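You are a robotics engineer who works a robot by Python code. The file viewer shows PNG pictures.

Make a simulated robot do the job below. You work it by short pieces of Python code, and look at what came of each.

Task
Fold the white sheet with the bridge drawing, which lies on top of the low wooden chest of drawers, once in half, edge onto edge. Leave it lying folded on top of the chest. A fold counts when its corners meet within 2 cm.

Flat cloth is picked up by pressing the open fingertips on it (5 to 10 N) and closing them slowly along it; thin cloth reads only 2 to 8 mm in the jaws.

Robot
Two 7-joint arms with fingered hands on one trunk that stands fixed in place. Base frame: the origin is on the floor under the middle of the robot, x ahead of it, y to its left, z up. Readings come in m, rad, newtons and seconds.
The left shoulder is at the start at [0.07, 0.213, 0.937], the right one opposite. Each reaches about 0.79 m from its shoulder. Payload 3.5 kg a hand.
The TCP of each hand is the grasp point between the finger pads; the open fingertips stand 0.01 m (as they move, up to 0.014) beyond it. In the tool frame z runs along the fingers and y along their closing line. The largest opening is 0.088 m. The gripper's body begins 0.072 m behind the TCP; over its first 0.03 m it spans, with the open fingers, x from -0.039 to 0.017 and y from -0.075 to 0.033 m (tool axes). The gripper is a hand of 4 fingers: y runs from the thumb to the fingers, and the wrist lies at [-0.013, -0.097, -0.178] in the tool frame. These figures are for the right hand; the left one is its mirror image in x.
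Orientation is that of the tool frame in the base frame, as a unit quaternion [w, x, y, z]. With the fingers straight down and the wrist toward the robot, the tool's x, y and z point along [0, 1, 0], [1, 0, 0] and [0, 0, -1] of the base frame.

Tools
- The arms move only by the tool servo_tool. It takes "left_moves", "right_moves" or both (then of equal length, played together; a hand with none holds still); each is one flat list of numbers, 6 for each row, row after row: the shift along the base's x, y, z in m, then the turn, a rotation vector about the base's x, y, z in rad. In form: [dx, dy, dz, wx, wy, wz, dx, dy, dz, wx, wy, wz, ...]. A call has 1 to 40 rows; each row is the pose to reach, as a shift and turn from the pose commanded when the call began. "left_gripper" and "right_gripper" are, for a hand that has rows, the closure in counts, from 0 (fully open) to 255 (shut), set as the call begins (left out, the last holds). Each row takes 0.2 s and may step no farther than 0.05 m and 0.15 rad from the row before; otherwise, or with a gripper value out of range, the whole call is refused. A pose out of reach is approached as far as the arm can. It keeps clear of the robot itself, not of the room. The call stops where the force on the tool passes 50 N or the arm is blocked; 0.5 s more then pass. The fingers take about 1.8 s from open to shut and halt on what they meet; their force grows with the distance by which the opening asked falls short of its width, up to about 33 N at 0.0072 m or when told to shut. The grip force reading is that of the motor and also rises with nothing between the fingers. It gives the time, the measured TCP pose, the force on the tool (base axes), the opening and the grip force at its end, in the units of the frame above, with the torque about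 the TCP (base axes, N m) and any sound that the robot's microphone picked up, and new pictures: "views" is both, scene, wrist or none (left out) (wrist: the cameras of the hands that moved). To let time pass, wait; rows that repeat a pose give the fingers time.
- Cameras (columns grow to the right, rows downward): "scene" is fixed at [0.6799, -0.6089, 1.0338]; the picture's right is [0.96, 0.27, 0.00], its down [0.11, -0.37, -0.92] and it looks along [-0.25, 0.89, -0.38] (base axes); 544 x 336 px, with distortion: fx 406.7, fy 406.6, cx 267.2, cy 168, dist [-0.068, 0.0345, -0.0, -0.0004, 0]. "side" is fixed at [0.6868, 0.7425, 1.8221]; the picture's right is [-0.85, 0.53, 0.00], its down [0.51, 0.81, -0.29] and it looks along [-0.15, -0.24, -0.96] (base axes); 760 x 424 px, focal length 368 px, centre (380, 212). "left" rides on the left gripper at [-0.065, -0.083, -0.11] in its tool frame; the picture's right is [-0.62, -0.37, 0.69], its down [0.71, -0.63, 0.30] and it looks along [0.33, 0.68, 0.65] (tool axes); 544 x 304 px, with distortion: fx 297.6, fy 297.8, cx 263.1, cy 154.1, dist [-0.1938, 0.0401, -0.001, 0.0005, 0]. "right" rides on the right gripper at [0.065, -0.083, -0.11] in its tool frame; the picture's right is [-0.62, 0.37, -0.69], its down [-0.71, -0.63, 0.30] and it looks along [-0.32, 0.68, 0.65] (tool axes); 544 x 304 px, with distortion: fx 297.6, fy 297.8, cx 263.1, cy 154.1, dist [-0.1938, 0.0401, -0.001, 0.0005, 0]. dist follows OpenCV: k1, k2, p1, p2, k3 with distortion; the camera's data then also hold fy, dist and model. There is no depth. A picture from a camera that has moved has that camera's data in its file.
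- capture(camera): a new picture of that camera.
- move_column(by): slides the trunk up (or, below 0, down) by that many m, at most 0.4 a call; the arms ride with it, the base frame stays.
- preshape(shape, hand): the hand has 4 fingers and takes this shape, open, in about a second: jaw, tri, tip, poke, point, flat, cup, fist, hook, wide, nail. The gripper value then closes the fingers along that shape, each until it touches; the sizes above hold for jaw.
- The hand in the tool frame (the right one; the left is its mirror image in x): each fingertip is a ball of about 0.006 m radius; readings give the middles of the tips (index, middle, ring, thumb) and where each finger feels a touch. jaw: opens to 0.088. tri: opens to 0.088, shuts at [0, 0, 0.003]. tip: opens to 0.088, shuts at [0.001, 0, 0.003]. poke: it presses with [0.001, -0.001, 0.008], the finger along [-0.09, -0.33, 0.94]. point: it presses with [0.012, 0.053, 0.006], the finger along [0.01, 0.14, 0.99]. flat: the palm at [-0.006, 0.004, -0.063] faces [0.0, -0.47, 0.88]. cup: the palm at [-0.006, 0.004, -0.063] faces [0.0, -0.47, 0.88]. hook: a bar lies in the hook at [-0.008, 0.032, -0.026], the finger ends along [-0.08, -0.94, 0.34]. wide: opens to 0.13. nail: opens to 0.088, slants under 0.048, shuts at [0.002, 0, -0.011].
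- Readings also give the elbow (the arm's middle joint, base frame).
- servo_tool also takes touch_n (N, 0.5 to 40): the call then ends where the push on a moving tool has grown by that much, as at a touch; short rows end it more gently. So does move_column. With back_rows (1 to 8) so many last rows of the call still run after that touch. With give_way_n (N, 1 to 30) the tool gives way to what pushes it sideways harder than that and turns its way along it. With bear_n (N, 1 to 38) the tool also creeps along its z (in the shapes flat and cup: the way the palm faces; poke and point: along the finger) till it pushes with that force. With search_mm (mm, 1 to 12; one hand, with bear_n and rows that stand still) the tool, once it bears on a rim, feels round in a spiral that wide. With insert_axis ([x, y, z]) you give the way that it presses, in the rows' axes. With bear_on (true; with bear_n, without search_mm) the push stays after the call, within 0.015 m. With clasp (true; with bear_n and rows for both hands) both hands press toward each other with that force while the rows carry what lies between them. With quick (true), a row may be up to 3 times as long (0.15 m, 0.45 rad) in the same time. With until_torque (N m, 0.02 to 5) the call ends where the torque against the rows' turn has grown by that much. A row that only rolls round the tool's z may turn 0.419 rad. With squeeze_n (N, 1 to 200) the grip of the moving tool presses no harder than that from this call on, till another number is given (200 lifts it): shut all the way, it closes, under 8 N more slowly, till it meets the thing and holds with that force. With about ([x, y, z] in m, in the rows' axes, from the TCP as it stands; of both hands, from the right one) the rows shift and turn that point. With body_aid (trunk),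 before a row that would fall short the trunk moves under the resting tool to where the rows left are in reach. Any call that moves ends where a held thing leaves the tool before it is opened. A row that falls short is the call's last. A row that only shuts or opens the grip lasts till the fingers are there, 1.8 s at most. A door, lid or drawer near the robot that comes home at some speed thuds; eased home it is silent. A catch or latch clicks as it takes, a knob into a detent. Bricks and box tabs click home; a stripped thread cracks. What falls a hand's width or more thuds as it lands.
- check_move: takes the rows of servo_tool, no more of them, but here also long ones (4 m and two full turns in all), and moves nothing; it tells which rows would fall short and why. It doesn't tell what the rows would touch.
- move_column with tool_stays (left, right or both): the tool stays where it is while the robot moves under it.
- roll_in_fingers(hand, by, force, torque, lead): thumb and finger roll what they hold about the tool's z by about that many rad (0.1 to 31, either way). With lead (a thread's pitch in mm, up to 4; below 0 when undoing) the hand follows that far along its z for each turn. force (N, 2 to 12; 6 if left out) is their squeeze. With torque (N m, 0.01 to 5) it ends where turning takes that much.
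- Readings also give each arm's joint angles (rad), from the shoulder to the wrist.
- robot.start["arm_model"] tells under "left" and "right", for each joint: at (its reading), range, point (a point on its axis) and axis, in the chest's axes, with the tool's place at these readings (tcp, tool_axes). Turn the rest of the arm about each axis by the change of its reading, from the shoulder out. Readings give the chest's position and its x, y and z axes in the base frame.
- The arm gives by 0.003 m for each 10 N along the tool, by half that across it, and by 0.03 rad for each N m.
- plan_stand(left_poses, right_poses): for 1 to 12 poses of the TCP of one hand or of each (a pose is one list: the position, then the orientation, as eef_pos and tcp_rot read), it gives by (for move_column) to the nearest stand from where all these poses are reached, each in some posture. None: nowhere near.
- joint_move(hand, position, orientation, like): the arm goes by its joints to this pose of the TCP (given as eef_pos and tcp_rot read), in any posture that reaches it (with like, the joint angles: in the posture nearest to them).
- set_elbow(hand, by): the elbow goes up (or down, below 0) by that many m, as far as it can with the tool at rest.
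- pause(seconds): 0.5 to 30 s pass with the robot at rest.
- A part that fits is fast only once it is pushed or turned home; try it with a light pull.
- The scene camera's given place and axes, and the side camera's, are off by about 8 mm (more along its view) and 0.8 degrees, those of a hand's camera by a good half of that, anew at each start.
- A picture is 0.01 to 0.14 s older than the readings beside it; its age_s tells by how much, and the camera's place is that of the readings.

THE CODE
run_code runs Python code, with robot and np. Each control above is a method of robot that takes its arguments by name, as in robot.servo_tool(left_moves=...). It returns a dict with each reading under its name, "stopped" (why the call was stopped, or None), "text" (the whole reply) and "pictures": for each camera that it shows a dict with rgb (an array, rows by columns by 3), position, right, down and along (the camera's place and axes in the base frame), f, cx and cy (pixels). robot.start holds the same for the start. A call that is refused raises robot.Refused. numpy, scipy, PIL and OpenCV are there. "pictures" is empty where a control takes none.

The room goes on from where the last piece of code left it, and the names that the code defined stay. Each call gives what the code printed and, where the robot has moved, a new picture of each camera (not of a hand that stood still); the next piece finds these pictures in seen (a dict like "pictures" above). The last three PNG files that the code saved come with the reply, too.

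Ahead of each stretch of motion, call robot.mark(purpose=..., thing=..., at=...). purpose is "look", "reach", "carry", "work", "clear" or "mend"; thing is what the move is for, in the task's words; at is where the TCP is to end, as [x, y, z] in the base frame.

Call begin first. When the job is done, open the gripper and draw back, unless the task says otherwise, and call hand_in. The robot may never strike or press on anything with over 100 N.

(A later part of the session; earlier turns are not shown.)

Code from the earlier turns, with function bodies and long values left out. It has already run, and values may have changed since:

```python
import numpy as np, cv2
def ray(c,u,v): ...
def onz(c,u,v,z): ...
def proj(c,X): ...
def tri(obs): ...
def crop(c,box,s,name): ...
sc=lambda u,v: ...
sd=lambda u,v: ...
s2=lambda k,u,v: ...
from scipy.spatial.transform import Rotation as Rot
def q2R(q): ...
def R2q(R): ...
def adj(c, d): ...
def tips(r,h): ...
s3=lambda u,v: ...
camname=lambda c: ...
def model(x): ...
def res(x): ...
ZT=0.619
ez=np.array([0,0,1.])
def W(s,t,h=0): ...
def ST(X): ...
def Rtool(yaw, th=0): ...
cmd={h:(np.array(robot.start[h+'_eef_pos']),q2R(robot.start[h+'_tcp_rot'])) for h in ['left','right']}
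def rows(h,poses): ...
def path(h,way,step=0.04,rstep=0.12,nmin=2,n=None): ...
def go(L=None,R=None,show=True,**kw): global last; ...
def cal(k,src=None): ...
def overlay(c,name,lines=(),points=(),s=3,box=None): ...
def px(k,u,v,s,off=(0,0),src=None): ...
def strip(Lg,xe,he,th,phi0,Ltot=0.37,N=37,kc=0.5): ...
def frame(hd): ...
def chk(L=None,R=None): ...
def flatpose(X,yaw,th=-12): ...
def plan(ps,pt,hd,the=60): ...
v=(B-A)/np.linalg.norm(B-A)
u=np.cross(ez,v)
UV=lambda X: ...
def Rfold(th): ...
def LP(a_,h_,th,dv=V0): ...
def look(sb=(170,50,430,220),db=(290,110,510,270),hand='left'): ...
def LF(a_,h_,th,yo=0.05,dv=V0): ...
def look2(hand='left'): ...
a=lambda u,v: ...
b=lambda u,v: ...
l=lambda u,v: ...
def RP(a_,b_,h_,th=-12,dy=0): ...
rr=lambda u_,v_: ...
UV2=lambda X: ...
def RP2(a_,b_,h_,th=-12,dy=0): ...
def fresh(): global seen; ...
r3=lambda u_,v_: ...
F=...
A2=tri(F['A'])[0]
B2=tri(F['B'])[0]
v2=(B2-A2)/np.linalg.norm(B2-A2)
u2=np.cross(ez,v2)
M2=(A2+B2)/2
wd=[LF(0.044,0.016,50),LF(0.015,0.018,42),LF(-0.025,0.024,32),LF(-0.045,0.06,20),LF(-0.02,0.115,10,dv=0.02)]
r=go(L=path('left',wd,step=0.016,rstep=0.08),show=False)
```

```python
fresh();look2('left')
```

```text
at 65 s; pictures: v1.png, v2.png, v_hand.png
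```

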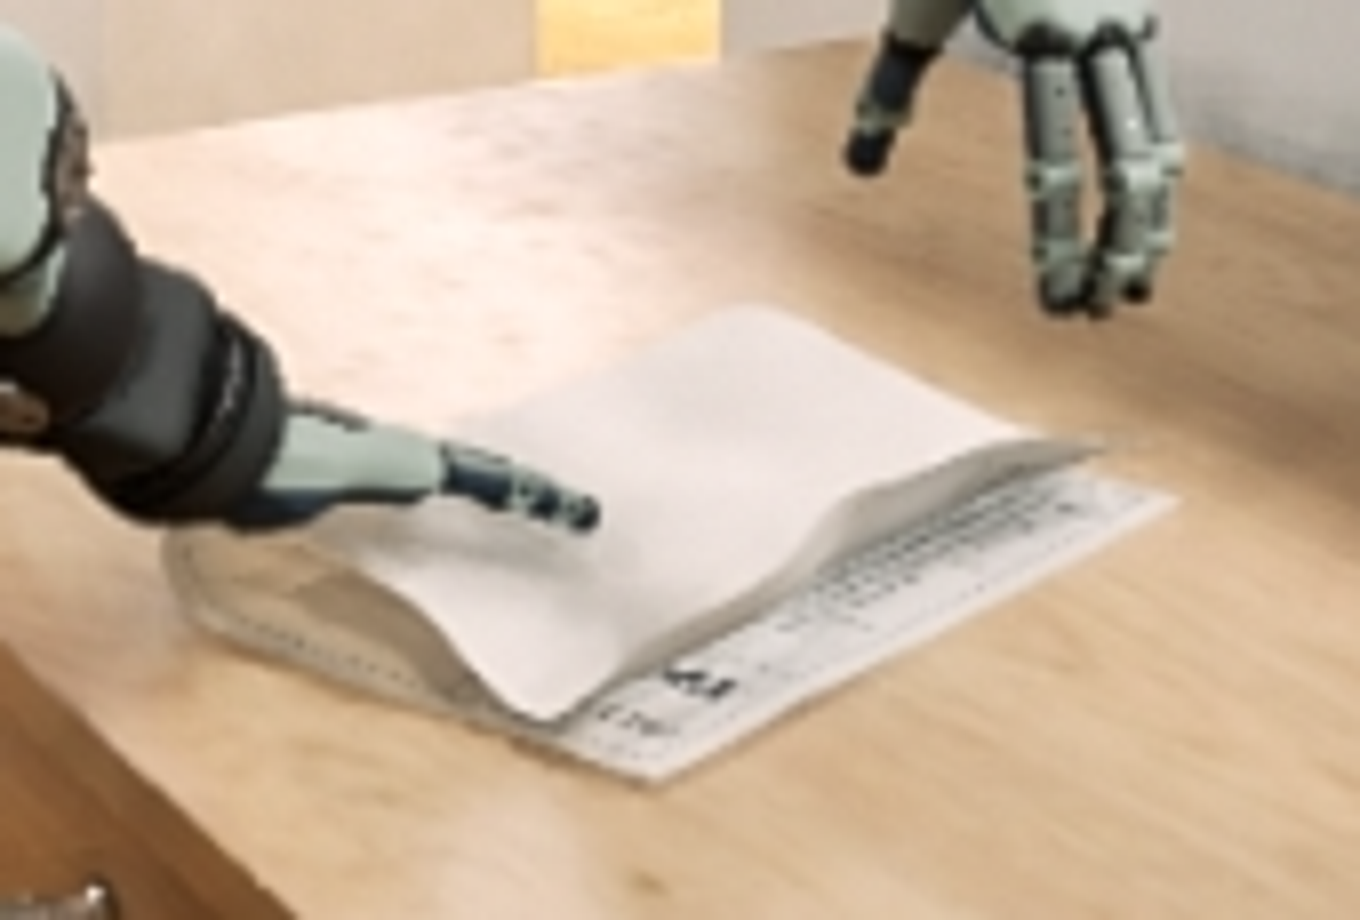

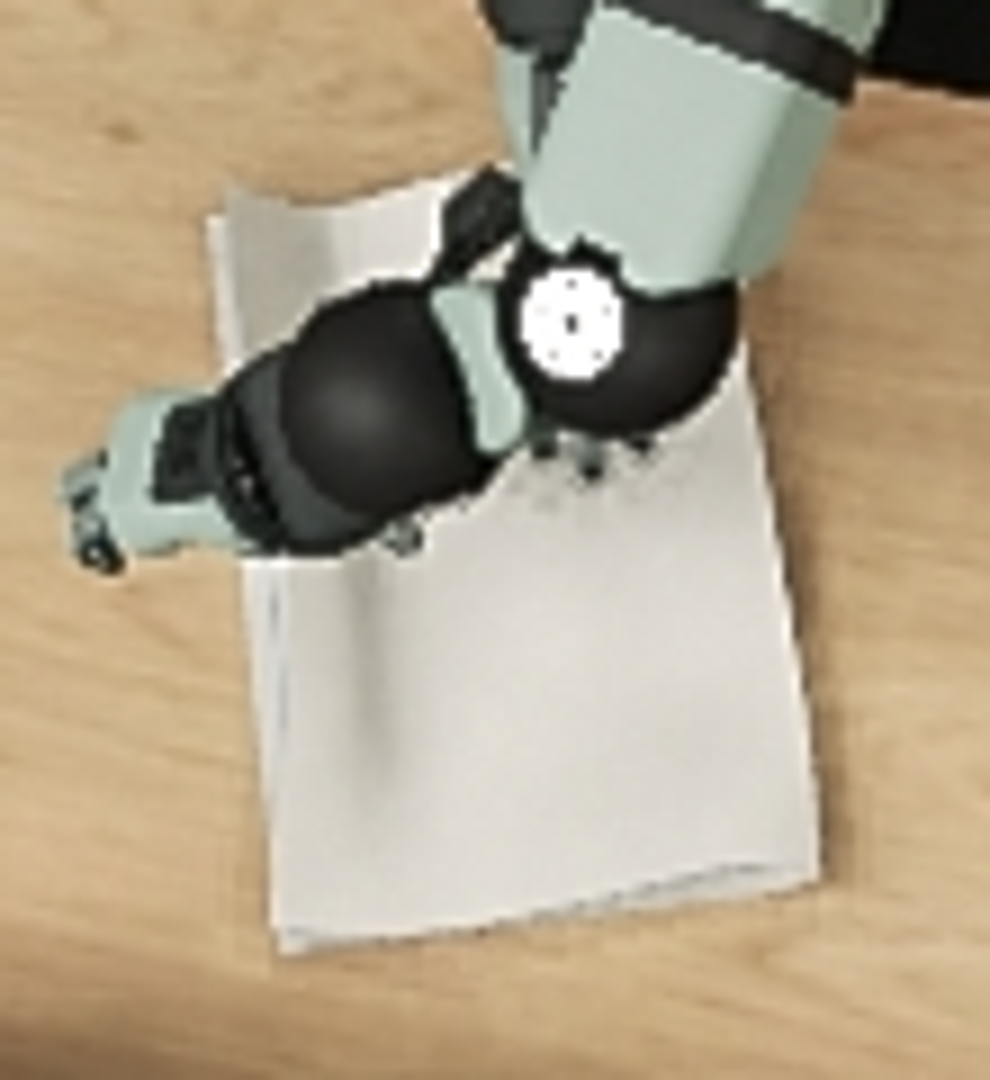

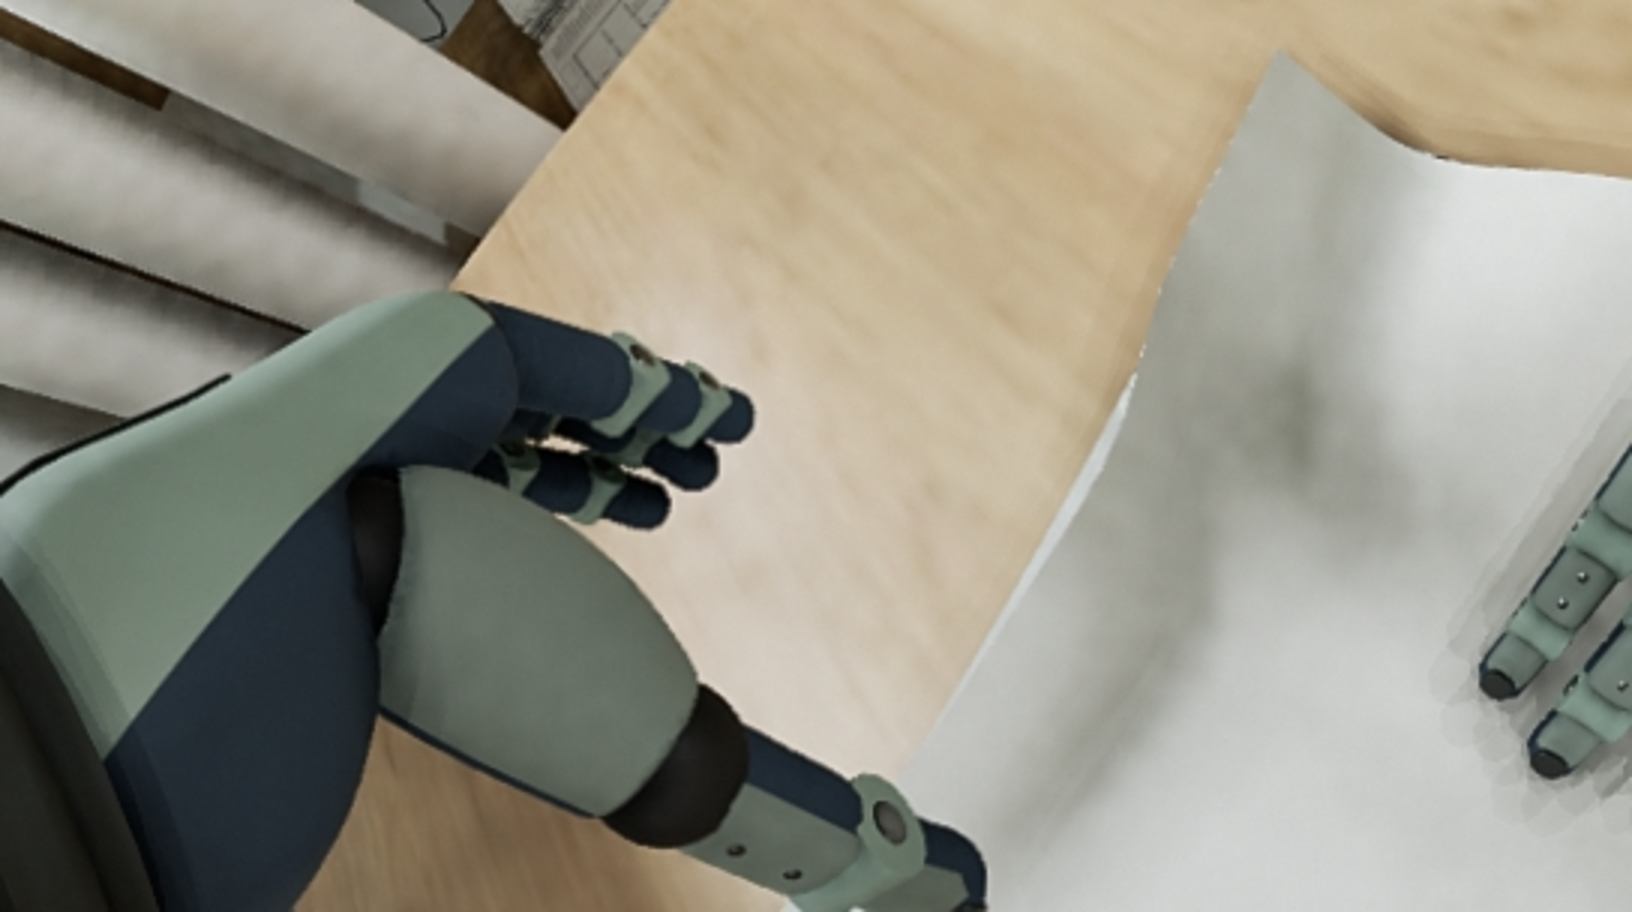

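```python
F={'A':[a(652,782),b(205,217)],'B':[a(1183,498),b(279,956)],'C':[a(1112,445),b(276,932)],'D':[a(618,672),b(227,183),l(1280,50)],'ridgeN':[a(535,718),b(325,208),l(1425,152)]}
for k,o in F.items():
    X,e=tri(o);print(k,np.round(UV2(X),4),e)
pr=[]
for uv in [(652,782),(520,735),(400,700),(300,670),(230,645),(185,610),(165,560),(175,525),(240,520),(320,552),(380,582),(430,618),(470,665),(510,705),(540,720),(575,706),(618,672)]:
    o,d=ray(*a(*uv));X=o+d*((A2-o)@v2)/(d@v2);pr.append(UV2(X))
pr=np.array(pr);print(np.round(np.c_[pr[:,[0,2]],np.r_[0,np.cumsum(np.linalg.norm(np.diff(pr,axis=0),axis=1))]],3))
pr=[]
for uv in [(690,330),(745,303),(800,320),(880,365),(960,408),(1030,433),(1112,445)]:
    o,d=ray(*a(*uv));X=o+d*((B2-o)@v2)/(d@v2);pr.append(UV2(X))
print(np.round(np.array(pr)[:,[0,2]],3))
crop(seen['right'],(150,0,544,304),4,'v2.png')
```

```text
A [-0.     -0.1497  0.0042] [np.float64(0.0012), np.float64(0.0012)]
B [-0.      0.1497  0.0005] [np.float64(0.001), np.float64(0.001)]
C [0.0109 0.1396 0.0187] [np.float64(0.0121), np.float64(0.0121)]
D [ 0.0111 -0.1498  0.0349] [np.float64(0.0025), np.float64(0.0021), np.float64(0.0021)]
ridgeN [ 0.0474 -0.146   0.0082] [np.float64(0.0005), np.float64(0.0013), np.float64(0.0017)]
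[[ 0.002  0.004  0.   ]
 [ 0.049  0.004  0.048]
 [ 0.095  0.001  0.094]
 [ 0.136 -0.002  0.134]
 [ 0.166 -0.002  0.164]
 [ 0.185  0.004  0.185]
 [ 0.193  0.019  0.201]
 [ 0.188  0.032  0.215]
 [ 0.16   0.041  0.245]
 [ 0.127  0.039  0.278]
 [ 0.103  0.036  0.302]
 [ 0.083  0.03   0.323]
 [ 0.068  0.02   0.341]
 [ 0.053  0.012  0.358]
 [ 0.042  0.011  0.369]
 [ 0.029  0.019  0.385]
 [ 0.014  0.034  0.406]]
[[0.213 0.014]
 [0.188 0.03 ]
 [0.163 0.029]
 [0.127 0.02 ]
 [0.092 0.012]
 [0.063 0.009]
 [0.03  0.013]]
at 65 s; pictures: v2.png
```

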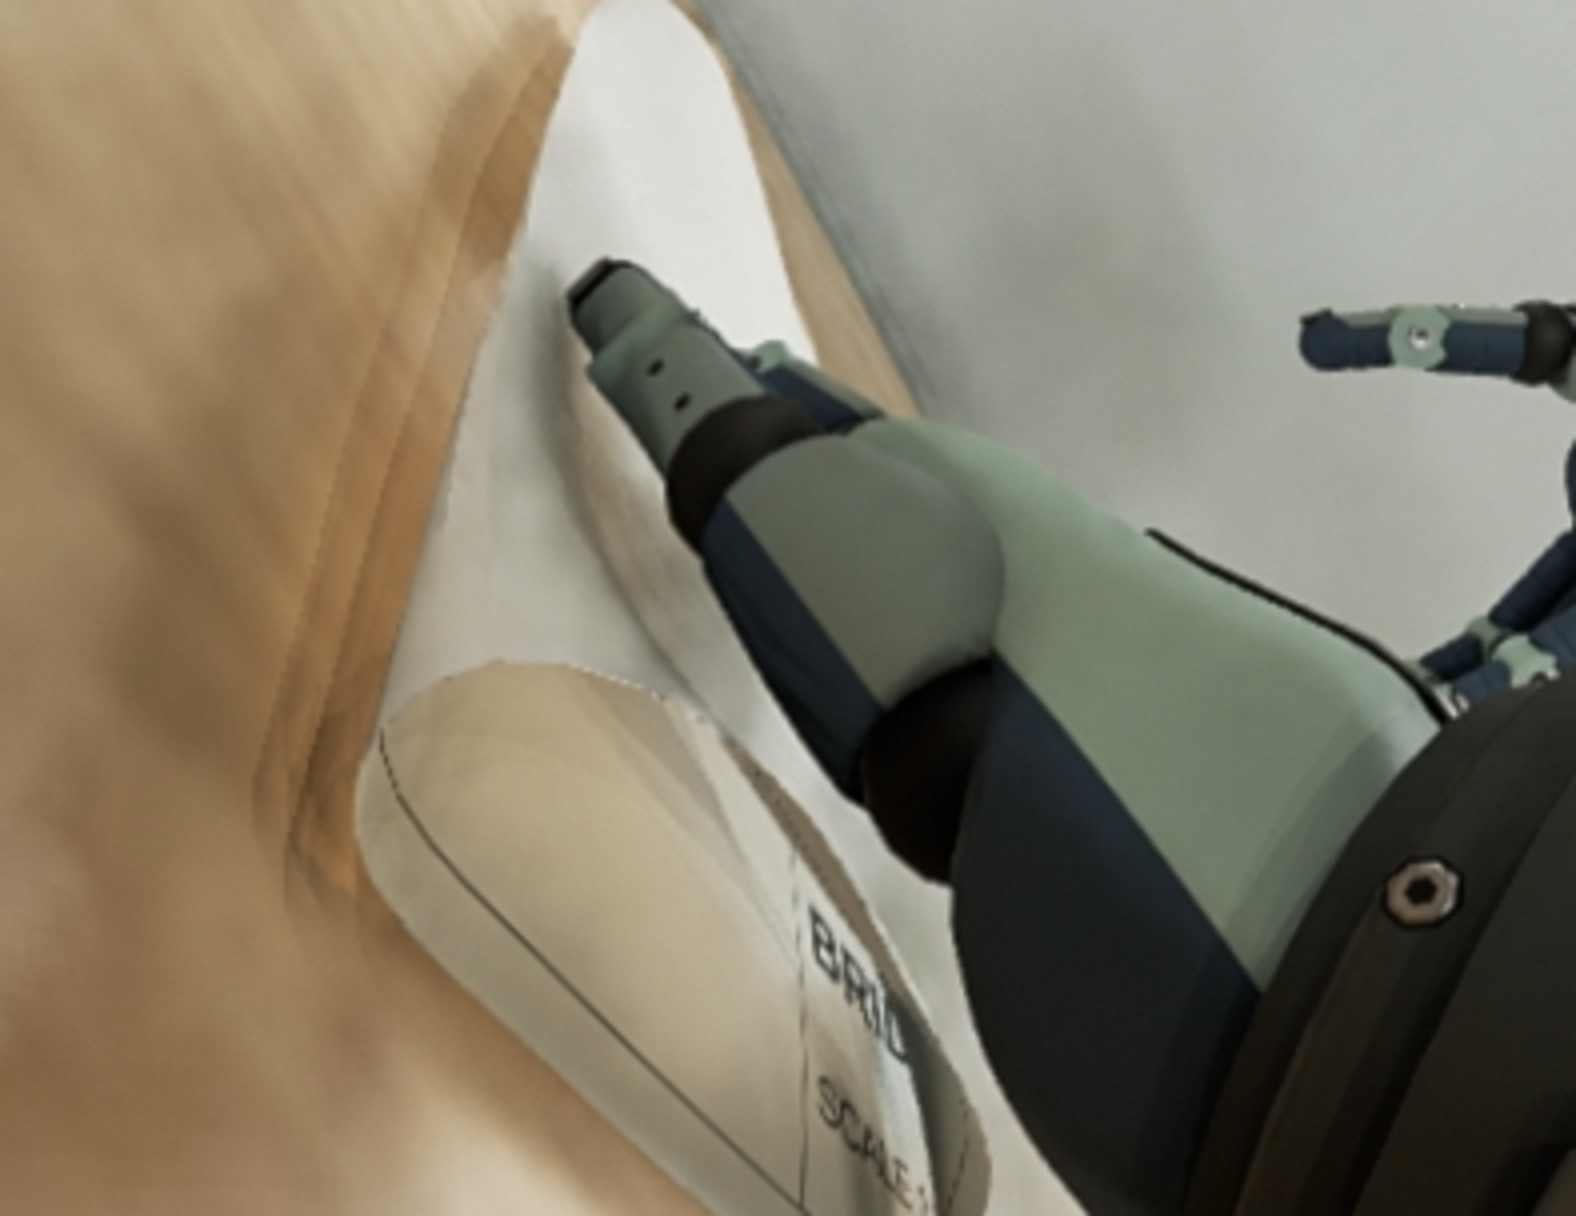

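```python
yawv=np.degrees(np.arctan2(-u2[1],-u2[0]))
def Rpress(yaw=yawv,th=0,roll=7):
    R=Rtool(yaw,th);Rs=[Rot.from_rotvec(R[:,1]*np.radians(s_*roll)).as_matrix()@R for s_ in (1,-1)]
    return min(Rs,key=lambda Q:Q[2,0])
LT=np.array([0.0098,0.0021,0.003])
def LPr(a_,b_,h_,R=None):
    R=Rpress() if R is None else R
    return (M2+u2*a_+v2*b_+ez*(h_+0.0075)-R@LT,R)
p_,R_=LPr(0.192,0.04,0);print(np.round(UV2(p_+np.array([[-0.004,0.0032,0.0039],[0.0098,0.0021,0.003],[0.023,-0.001,-0.0002],[0.0009,-0.0083,0.0027]])@R_.T),4))
way=[LPr(0.09,0.05,0.10),LPr(0.17,0.045,0.07),LPr(0.19,0.04,0.04)]
c=chk(way+[LPr(0.192,0.04,0),LPr(0.195,0.13,0)]);print(c)
if 'every' in c:
    robot.mark(purpose='work',thing='white sheet with the bridge drawing',at=[float(q) for q in cmd['right'][0]-ez*0.007])
    r=go(R=[cmd['right']]*5,bear_n=3.5,bear_on=True,insert_axis=[0,0,-1],show=False)
    robot.mark(purpose='reach',thing='white sheet with the bridge drawing',at=[float(q) for q in way[-1][0]])
    r=go(L=path('left',way,step=0.028),left_gripper=255)
    print(np.round(UV2(tips(r,'left')),4),np.round(UV2(tips(r,'right')),4),r['stopped'])
```

```text
[[0.1909 0.0262 0.0083]
 [0.192  0.04   0.0075]
 [0.1951 0.0535 0.0091]
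 [0.2024 0.0312 0.0089]]
every row is in reach
left st [0.5344 0.2222 0.05  ] tips [[0.5213, 0.2216, 0.0479], [0.5215, 0.2356, 0.0455], [0.5241, 0.2506, 0.0473], [0.5513, 0.216, 0.0483]]
time: 70.7
left_eef_pos: [0.4247, 0.4316, 0.669]
left_tcp_rot: [0.035, 0.842, 0.536, -0.053]
left_ft_force: [0.0, -0.3, -0.2]
left_wrist_torque: [0.0, -0.02, 0.01]
left_width: 0.0215
left_grasp_force: 0.0
left_shape: jaw
left_fingertips: [[-0.0047, 0.0122, 0.0027], [0.0087, 0.0167, 0.0035], [0.0234, 0.0194, -0.0002], [0.0002, -0.018, 0.0017]]
left_joint angles: [2.306, 0.595, -0.744, 1.724, -0.92, -0.237, -0.953]
left_elbow: [0.2556, 0.3977, 1.079]
right_eef_pos: [0.4021, 0.2891, 0.5898]
right_tcp_rot: [0.05, 0.247, 0.963, 0.099]
right_ft_force: [-0.7, 0.4, 4.4]
right_still pressing with: 3.5
right_wrist_torque: [0.2, -0.09, 0.01]
right_width: 0.0
right_grasp_force: 0.1
right_shape: flat
right_fingertips: [[0.0108, 0.0815, -0.0221], [-0.0088, 0.0902, -0.0166], [-0.0274, 0.0812, -0.0202], [0.0339, 0.0466, -0.0382]]
right_joint angles: [1.415, -0.351, 1.134, 1.264, 0.391, 0.478, -1.222]
right_elbow: [0.3309, -0.0839, 0.8866]
left joints allow a turn about the tool's z of: [2.793, -5.061]
trunk travel left (down, up): [-0.5, 0.34]
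chest position: [0.0027, 0.0023, 0.9375]
chest axes: [[1.0, 0.0, -0.0026], [-0.0001, 1.0, -0.0023], [0.0026, 0.0023, 1.0]]
[[0.1806 0.0254 0.0479]
 [0.1761 0.0386 0.0455]
 [0.1735 0.0537 0.0473]
 [0.2108 0.0302 0.0483]] [[ 0.1599 -0.0326  0.0094]
 [ 0.1396 -0.0242  0.0068]
 [ 0.1217 -0.0349  0.0093]
 [ 0.1857 -0.0686  0.0165]] None
at 71 s; pictures: scene, right, left, side
```

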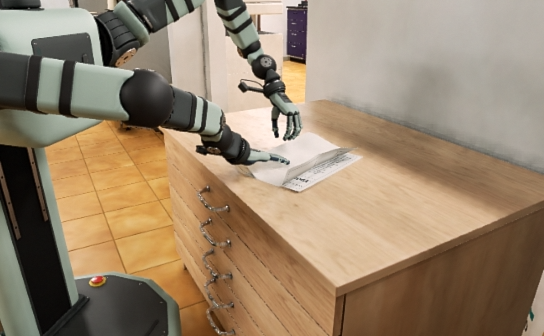

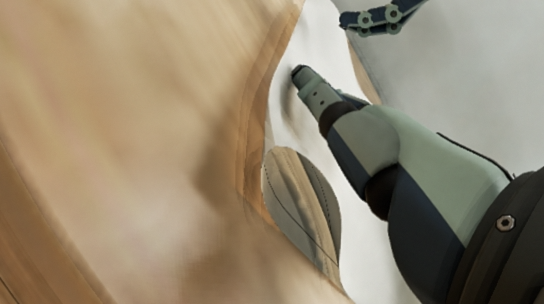

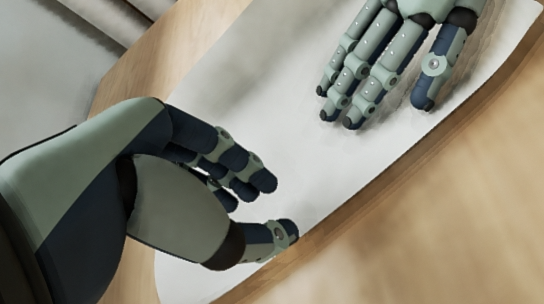

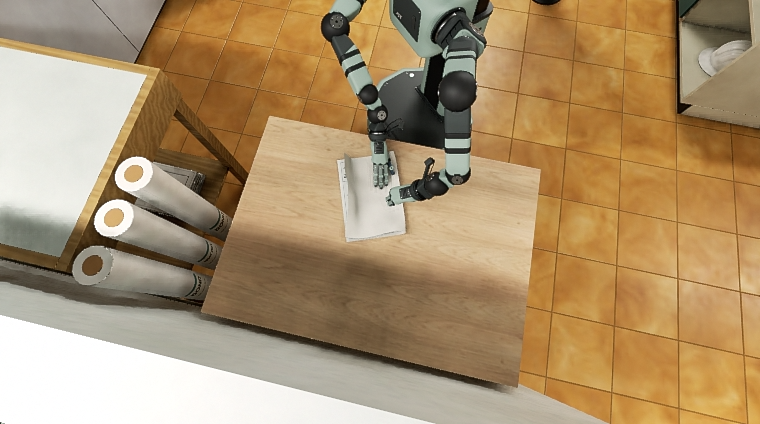

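```python
fresh();look2('left')
```

```text
at 72 s; pictures: v1.png, v2.png, v_hand.png
```

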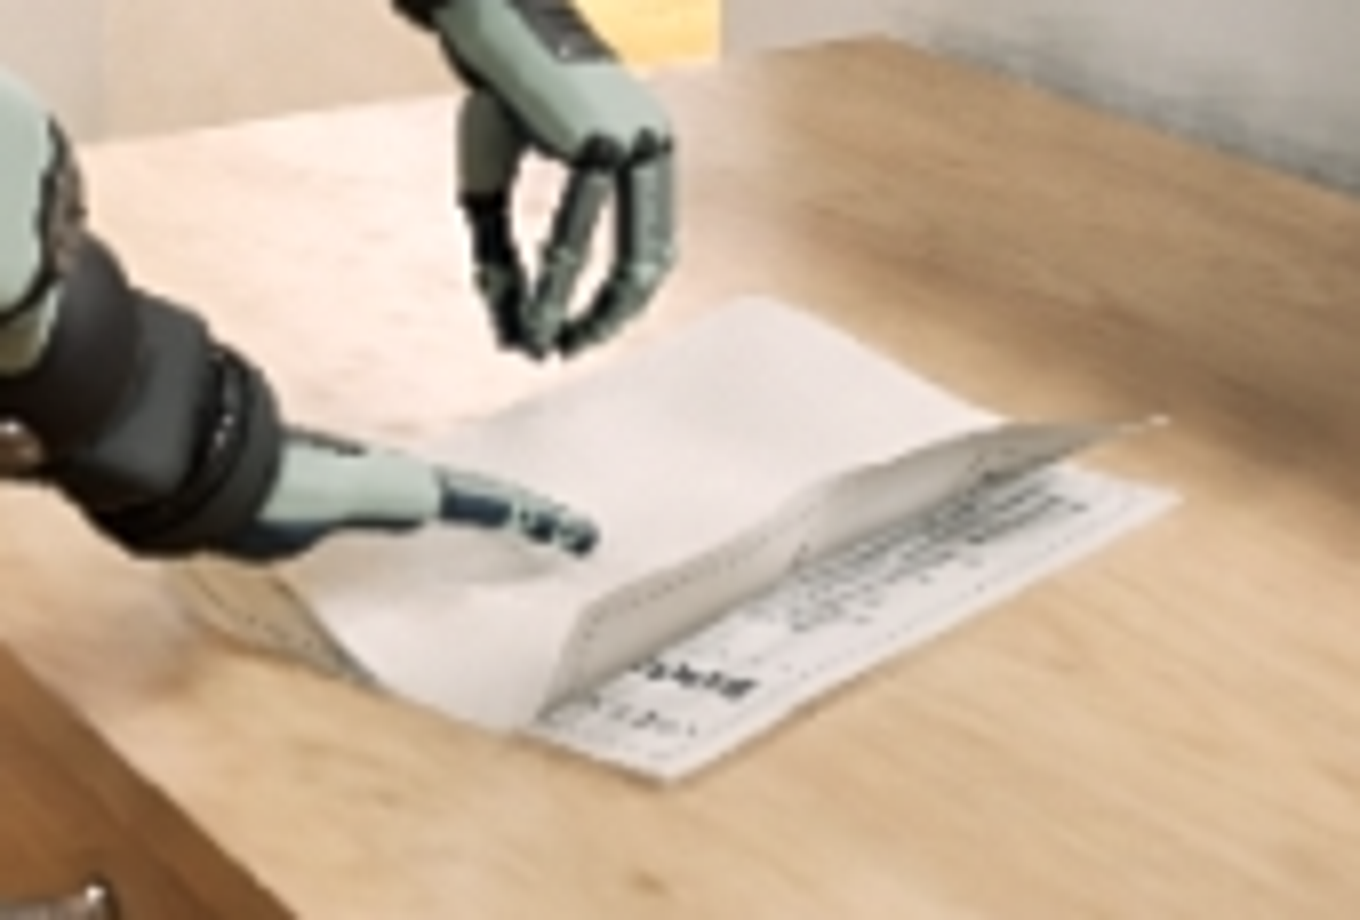

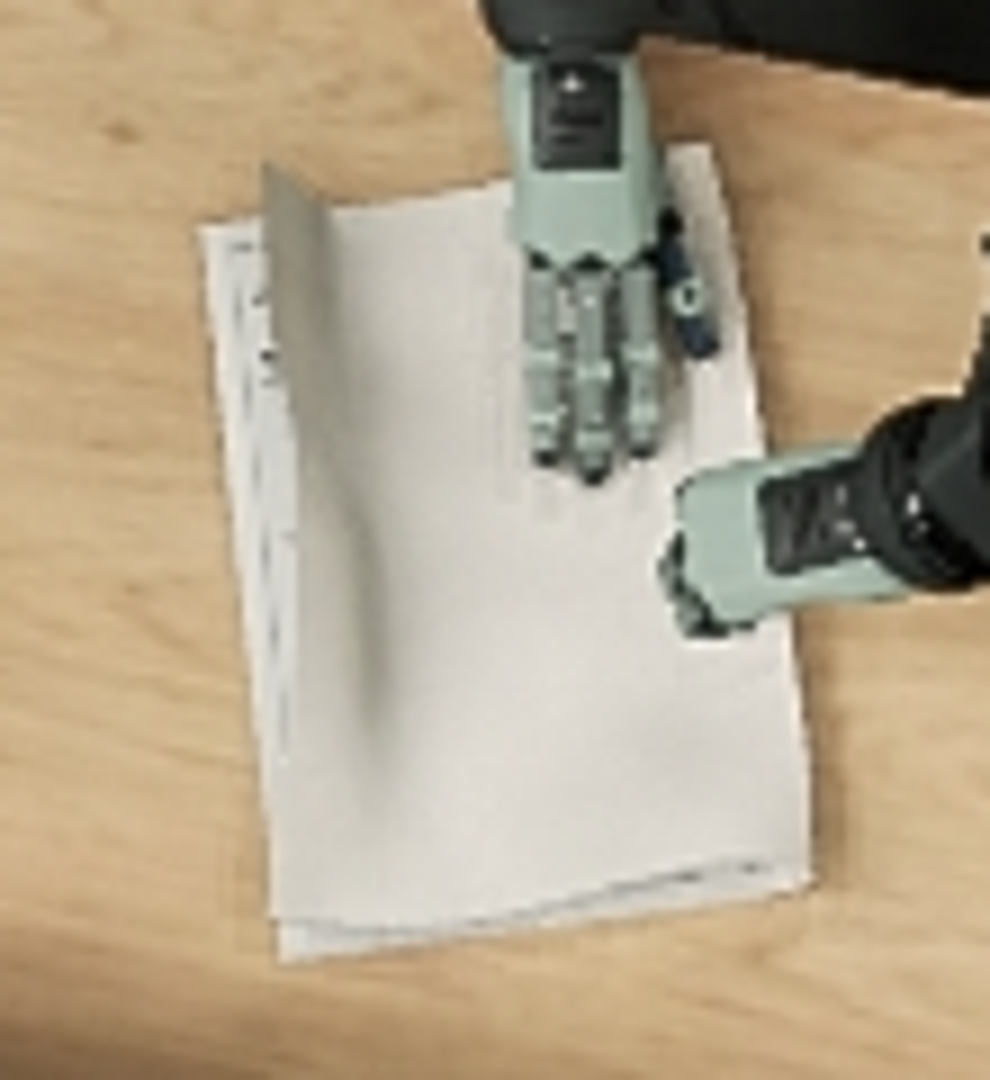

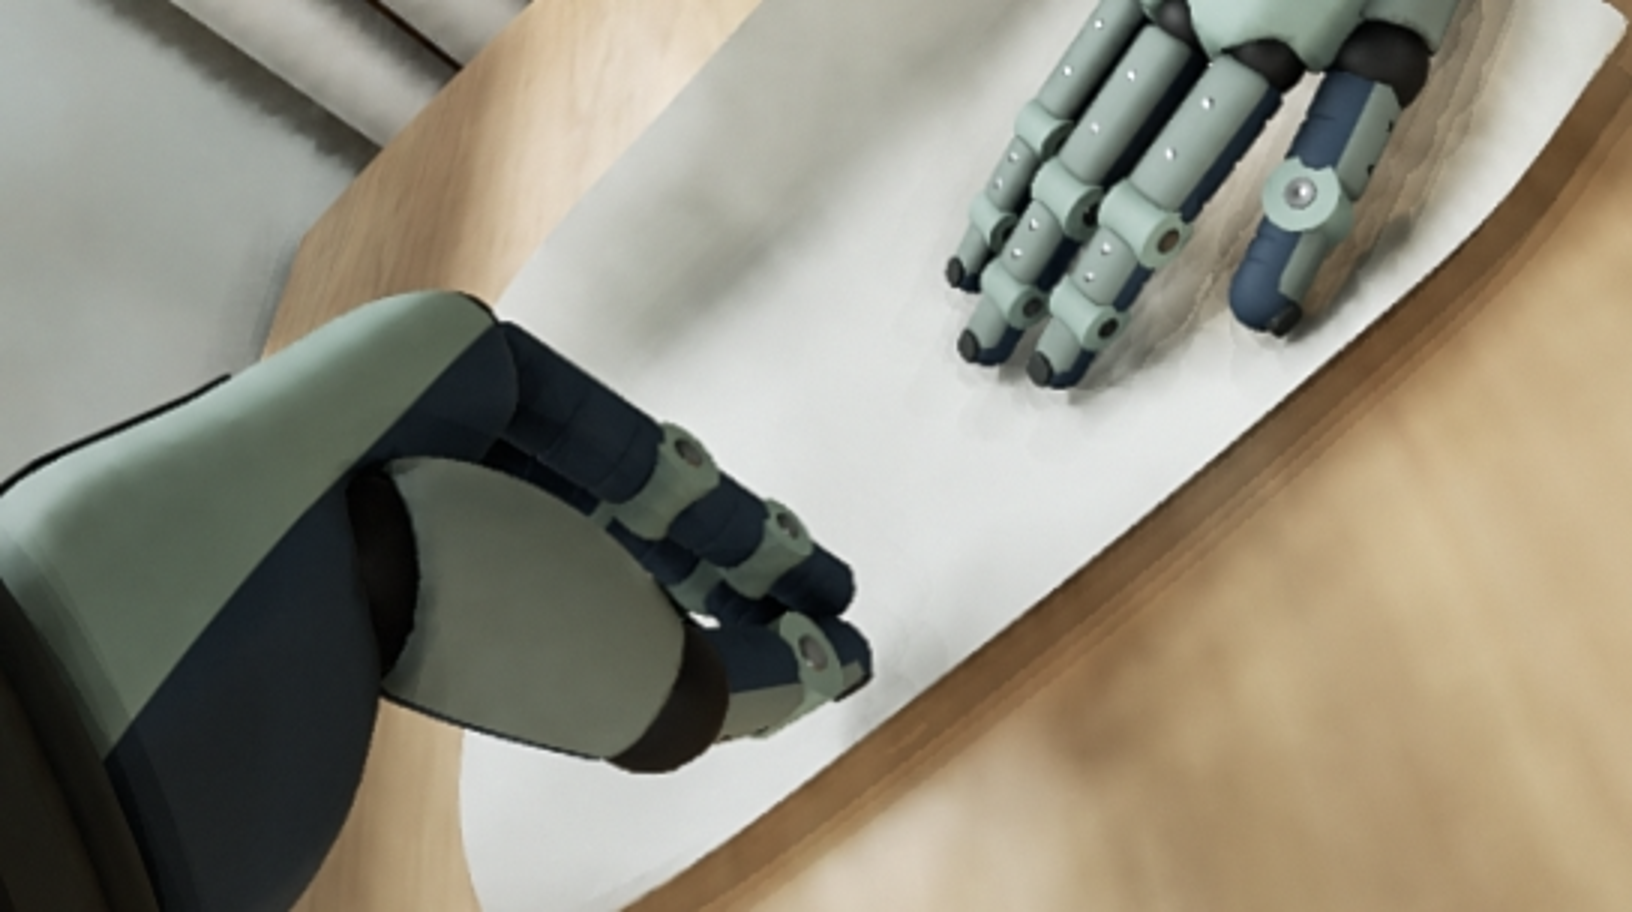

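```python
for uv in [(625,910),(900,705),(1130,535),(1350,345),(1500,205),(1625,25)]: print(np.round(UV2(onz(*l(*uv),ZT+0.012)),4))
F={'A':[a(670,782),b(199,229)],'B':[a(1187,497),b(278,964)],'C':[a(1170,420),b(272,912)],'D':[a(584,610),b(267,160)]}
for k,o in F.items():
    X,e=tri(o);print(k,np.round(UV2(X),4),e)
way=[LPr(0.19,0.04,0.025),LPr(0.192,0.04,0.006)]
robot.mark(purpose='work',thing='white sheet with the bridge drawing',at=[float(q) for q in LPr(0.192,0.04,0)[0]])
r=go(L=path('left',way,step=0.009),show=False)
r=go(L=[cmd['left']]*5,bear_n=6,insert_axis=[0,0,-1])
print(np.round(UV2(tips(r,'left')),4),np.round(UV2(tips(r,'right')),4),r['stopped'])
```

```text
[0.1978 0.122  0.012 ]
[0.1985 0.0366 0.012 ]
[ 0.2016 -0.0192  0.012 ]
[ 0.2025 -0.0717  0.012 ]
[ 0.2032 -0.1103  0.012 ]
[ 0.1945 -0.1557  0.012 ]
A [-0.0029 -0.1452  0.0035] [np.float64(0.0012), np.float64(0.0012)]
B [-0.0004  0.1525  0.0002] [np.float64(0.0013), np.float64(0.0013)]
C [0.0019 0.1399 0.0312] [np.float64(0.0016), np.float64(0.0016)]
D [ 0.0279 -0.1485  0.0484] [np.float64(0.0001), np.float64(0.0001)]
left st [0.5341 0.2218 0.011 ] tips [[0.5329, 0.2157, 0.0091], [0.5388, 0.2306, 0.0074], [0.5434, 0.2429, 0.0075], [0.5353, 0.2234, 0.0097]]
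time: 74.4
left_eef_pos: [0.4247, 0.4311, 0.63]
left_tcp_rot: [0.036, 0.842, 0.535, -0.053]
left_ft_force: [-0.1, -2.6, 4.1]
left_mean force: [0.01, -0.74, 2.36]
left_wrist_torque: [0.05, 0.01, -0.01]
left_width: 0.0003
left_grasp_force: 14.5
left_shape: jaw
left_fingertips: [[-0.0059, -0.001, 0.0027], [0.0102, -0.0015, 0.0023], [0.0232, -0.0016, 0.0005], [0.002, -0.0006, 0.0011]]
left_joint angles: [2.189, 0.653, -0.665, 1.674, -0.908, -0.187, -0.988]
left_elbow: [0.2677, 0.405, 1.0492]
right_eef_pos: [0.402, 0.2898, 0.5901]
right_tcp_rot: [0.05, 0.245, 0.963, 0.1]
right_ft_force: [-1.0, 1.2, 3.2]
right_mean force: [-0.98, 0.82, 3.54]
right_still pressing with: 3.5
right_wrist_torque: [0.21, -0.19, 0.12]
right_width: 0.0
right_grasp_force: 0.0
right_shape: flat
right_fingertips: [[0.0103, 0.0818, -0.0225], [-0.0087, 0.0889, -0.0159], [-0.0274, 0.0812, -0.0202], [0.0339, 0.0473, -0.0404]]
right_joint angles: [1.415, -0.353, 1.134, 1.262, 0.386, 0.476, -1.227]
right_elbow: [0.3335, -0.0874, 0.8845]
left joints allow a turn about the tool's z of: [2.793, -5.061]
trunk travel left (down, up): [-0.5, 0.34]
chest position: [0.0009, 0.0008, 0.9389]
chest axes: [[1.0, 0.0, -0.0021], [0.0, 1.0, -0.0017], [0.0021, 0.0017, 1.0]]
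[[0.1935 0.0236 0.0091]
 [0.1941 0.0397 0.0074]
 [0.1943 0.0528 0.0075]
 [0.1932 0.0317 0.0097]] [[ 0.1601 -0.032   0.0103]
 [ 0.1404 -0.0248  0.0063]
 [ 0.1224 -0.0343  0.0097]
 [ 0.1863 -0.068   0.0192]] None
at 74 s; pictures: scene, left, side
```

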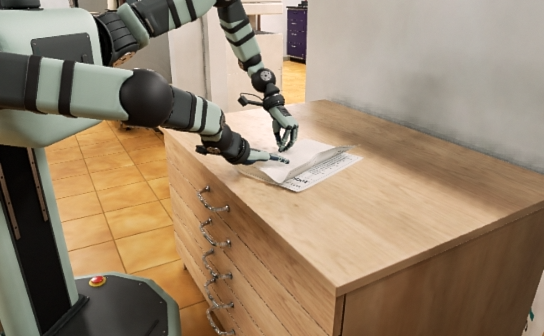

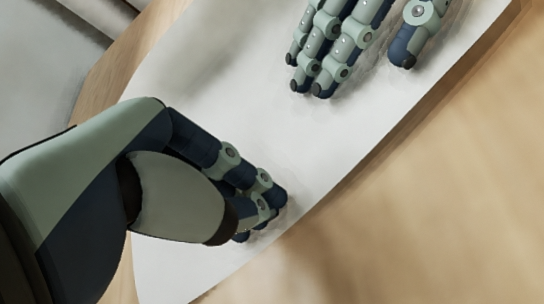

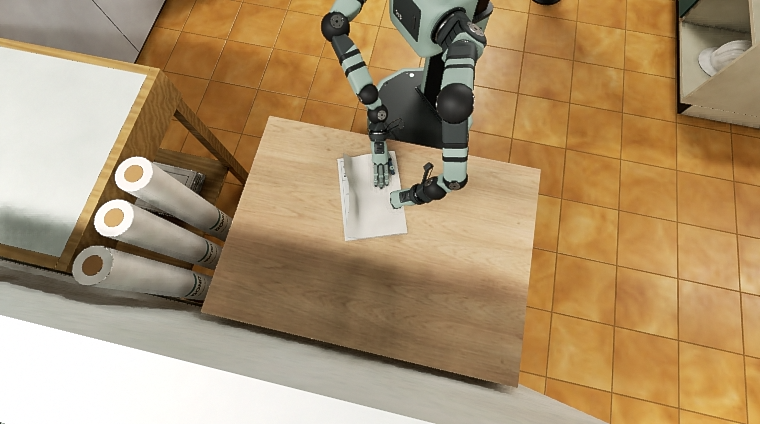

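```python
fresh();look2('left')
```

```text
at 77 s; pictures: v1.png, v2.png, v_hand.png
```

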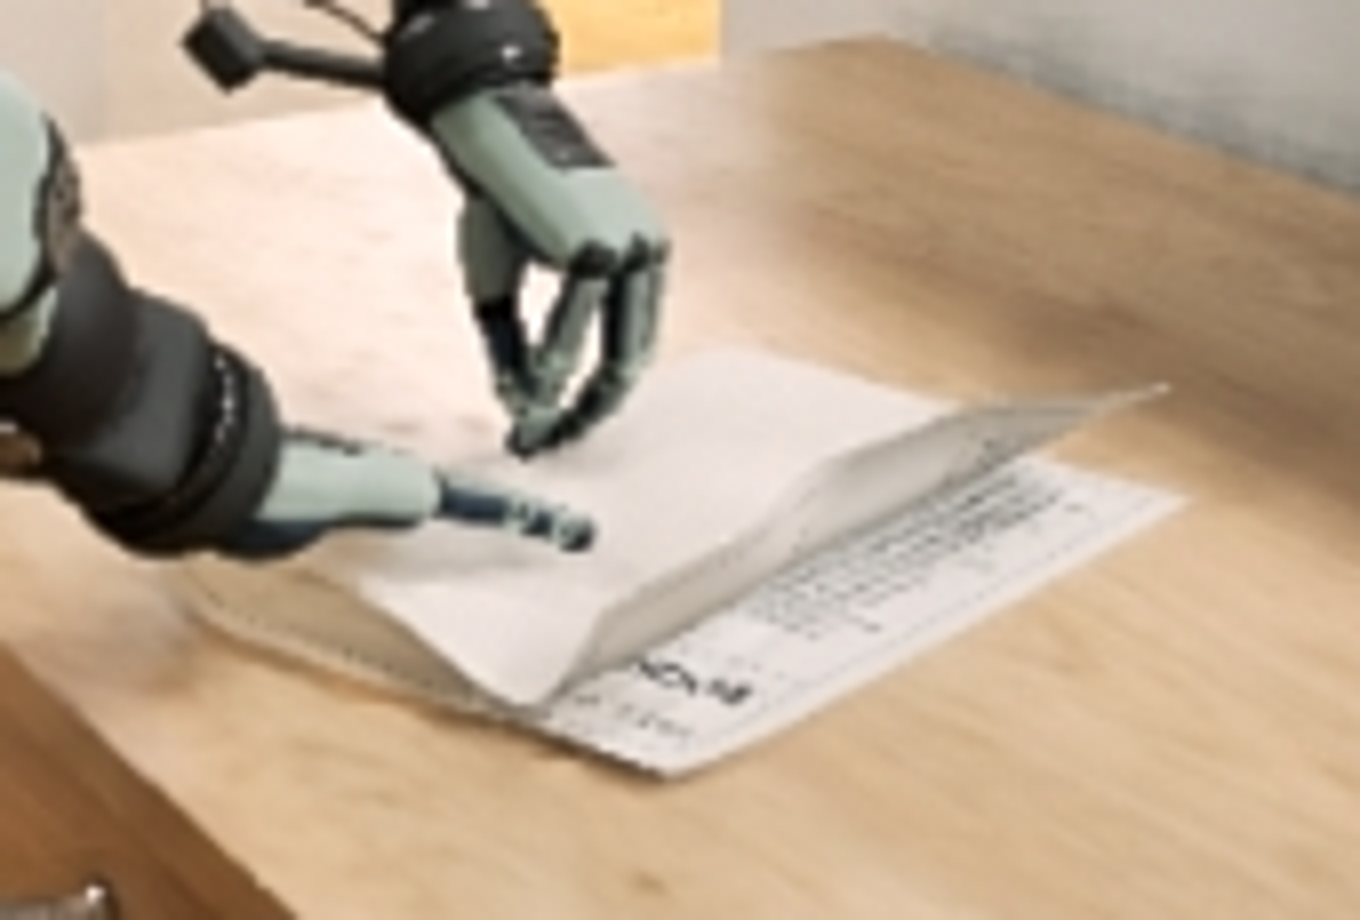

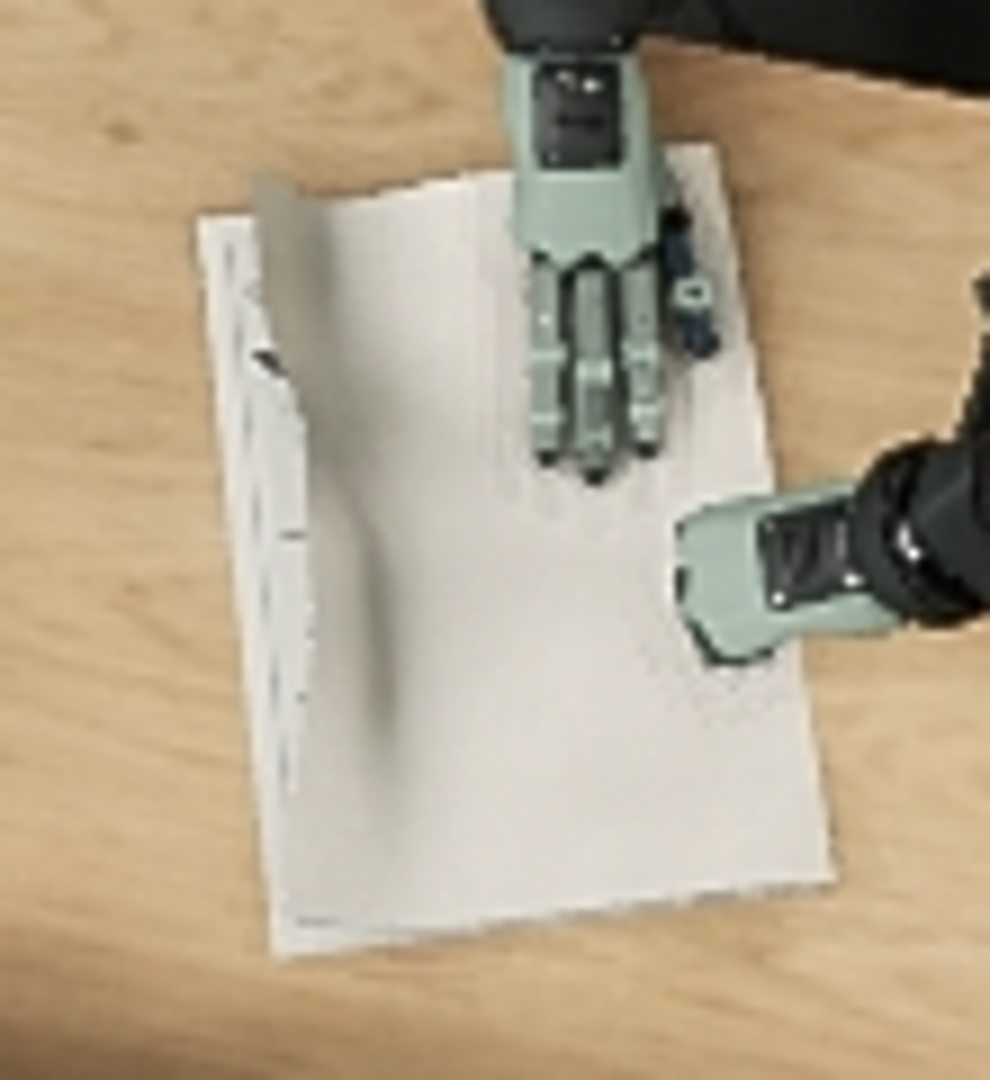

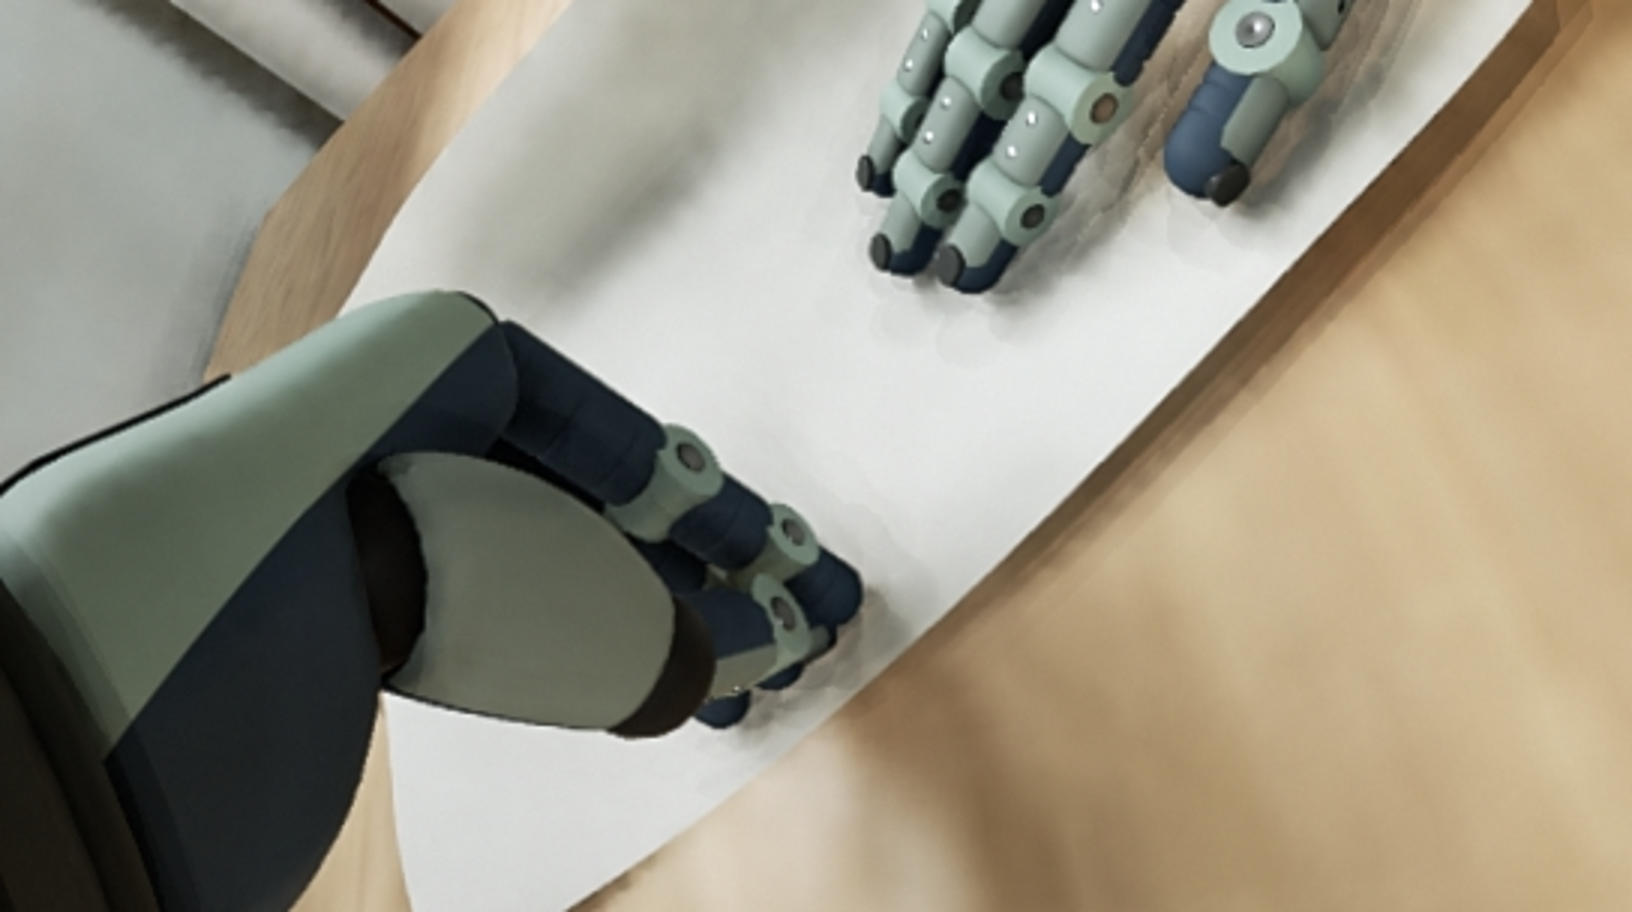

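```python
for uv in [(565,910),(850,705),(1100,465),(1350,205),(1530,0)]: print(np.round(UV2(onz(*l(*uv),ZT+0.004)),4))
print(np.round(UV2(onz(*b(835,880),ZT+0.004)),4),np.round(UV2(onz(*b(717,145),ZT+0.012)),4))
LT=np.array([0.0102,-0.0015,0.0023])
way=[LPr(0.195,0.045,0.014),LPr(0.197,0.085,0.022),LPr(0.199,0.117,0.014),LPr(0.199,0.12,0.003)]
robot.mark(purpose='work',thing='white sheet with the bridge drawing',at=[float(q) for q in LPr(0.199,0.12,0)[0]])
r=go(L=path('left',way,step=0.016),show=False)
r=go(L=[cmd['left']]*5,bear_n=8,insert_axis=[0,0,-1],show=False)
print(np.round(UV2(tips(r,'left')),4),r['left_ft_force'],r['stopped'])
```

```text
[0.2068 0.1083 0.004 ]
[0.2094 0.0319 0.004 ]
[ 0.2052 -0.0245  0.004 ]
[ 0.2011 -0.0813  0.004 ]
[ 0.197  -0.1297  0.004 ]
[0.207 0.148 0.004] [ 0.2029 -0.1507  0.012 ]
[[0.1989 0.1055 0.0094]
 [0.1978 0.12   0.0073]
 [0.1965 0.1339 0.0076]
 [0.1935 0.1122 0.0102]] [1.2, -0.8, 7.7] None
at 80 s; pictures: scene, left, side
```

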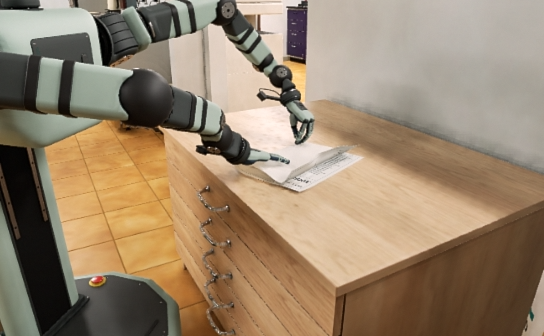

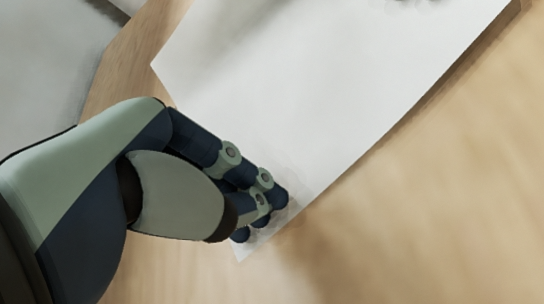

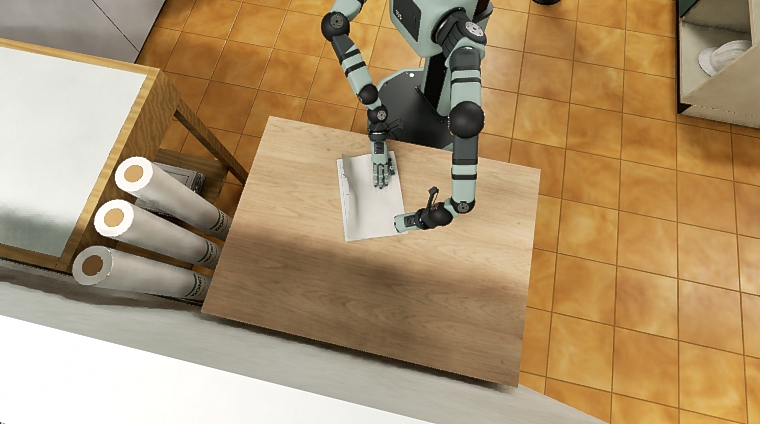

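```python
fresh();look2('left')
```

```text
at 82 s; pictures: v1.png, v2.png, v_hand.png
```

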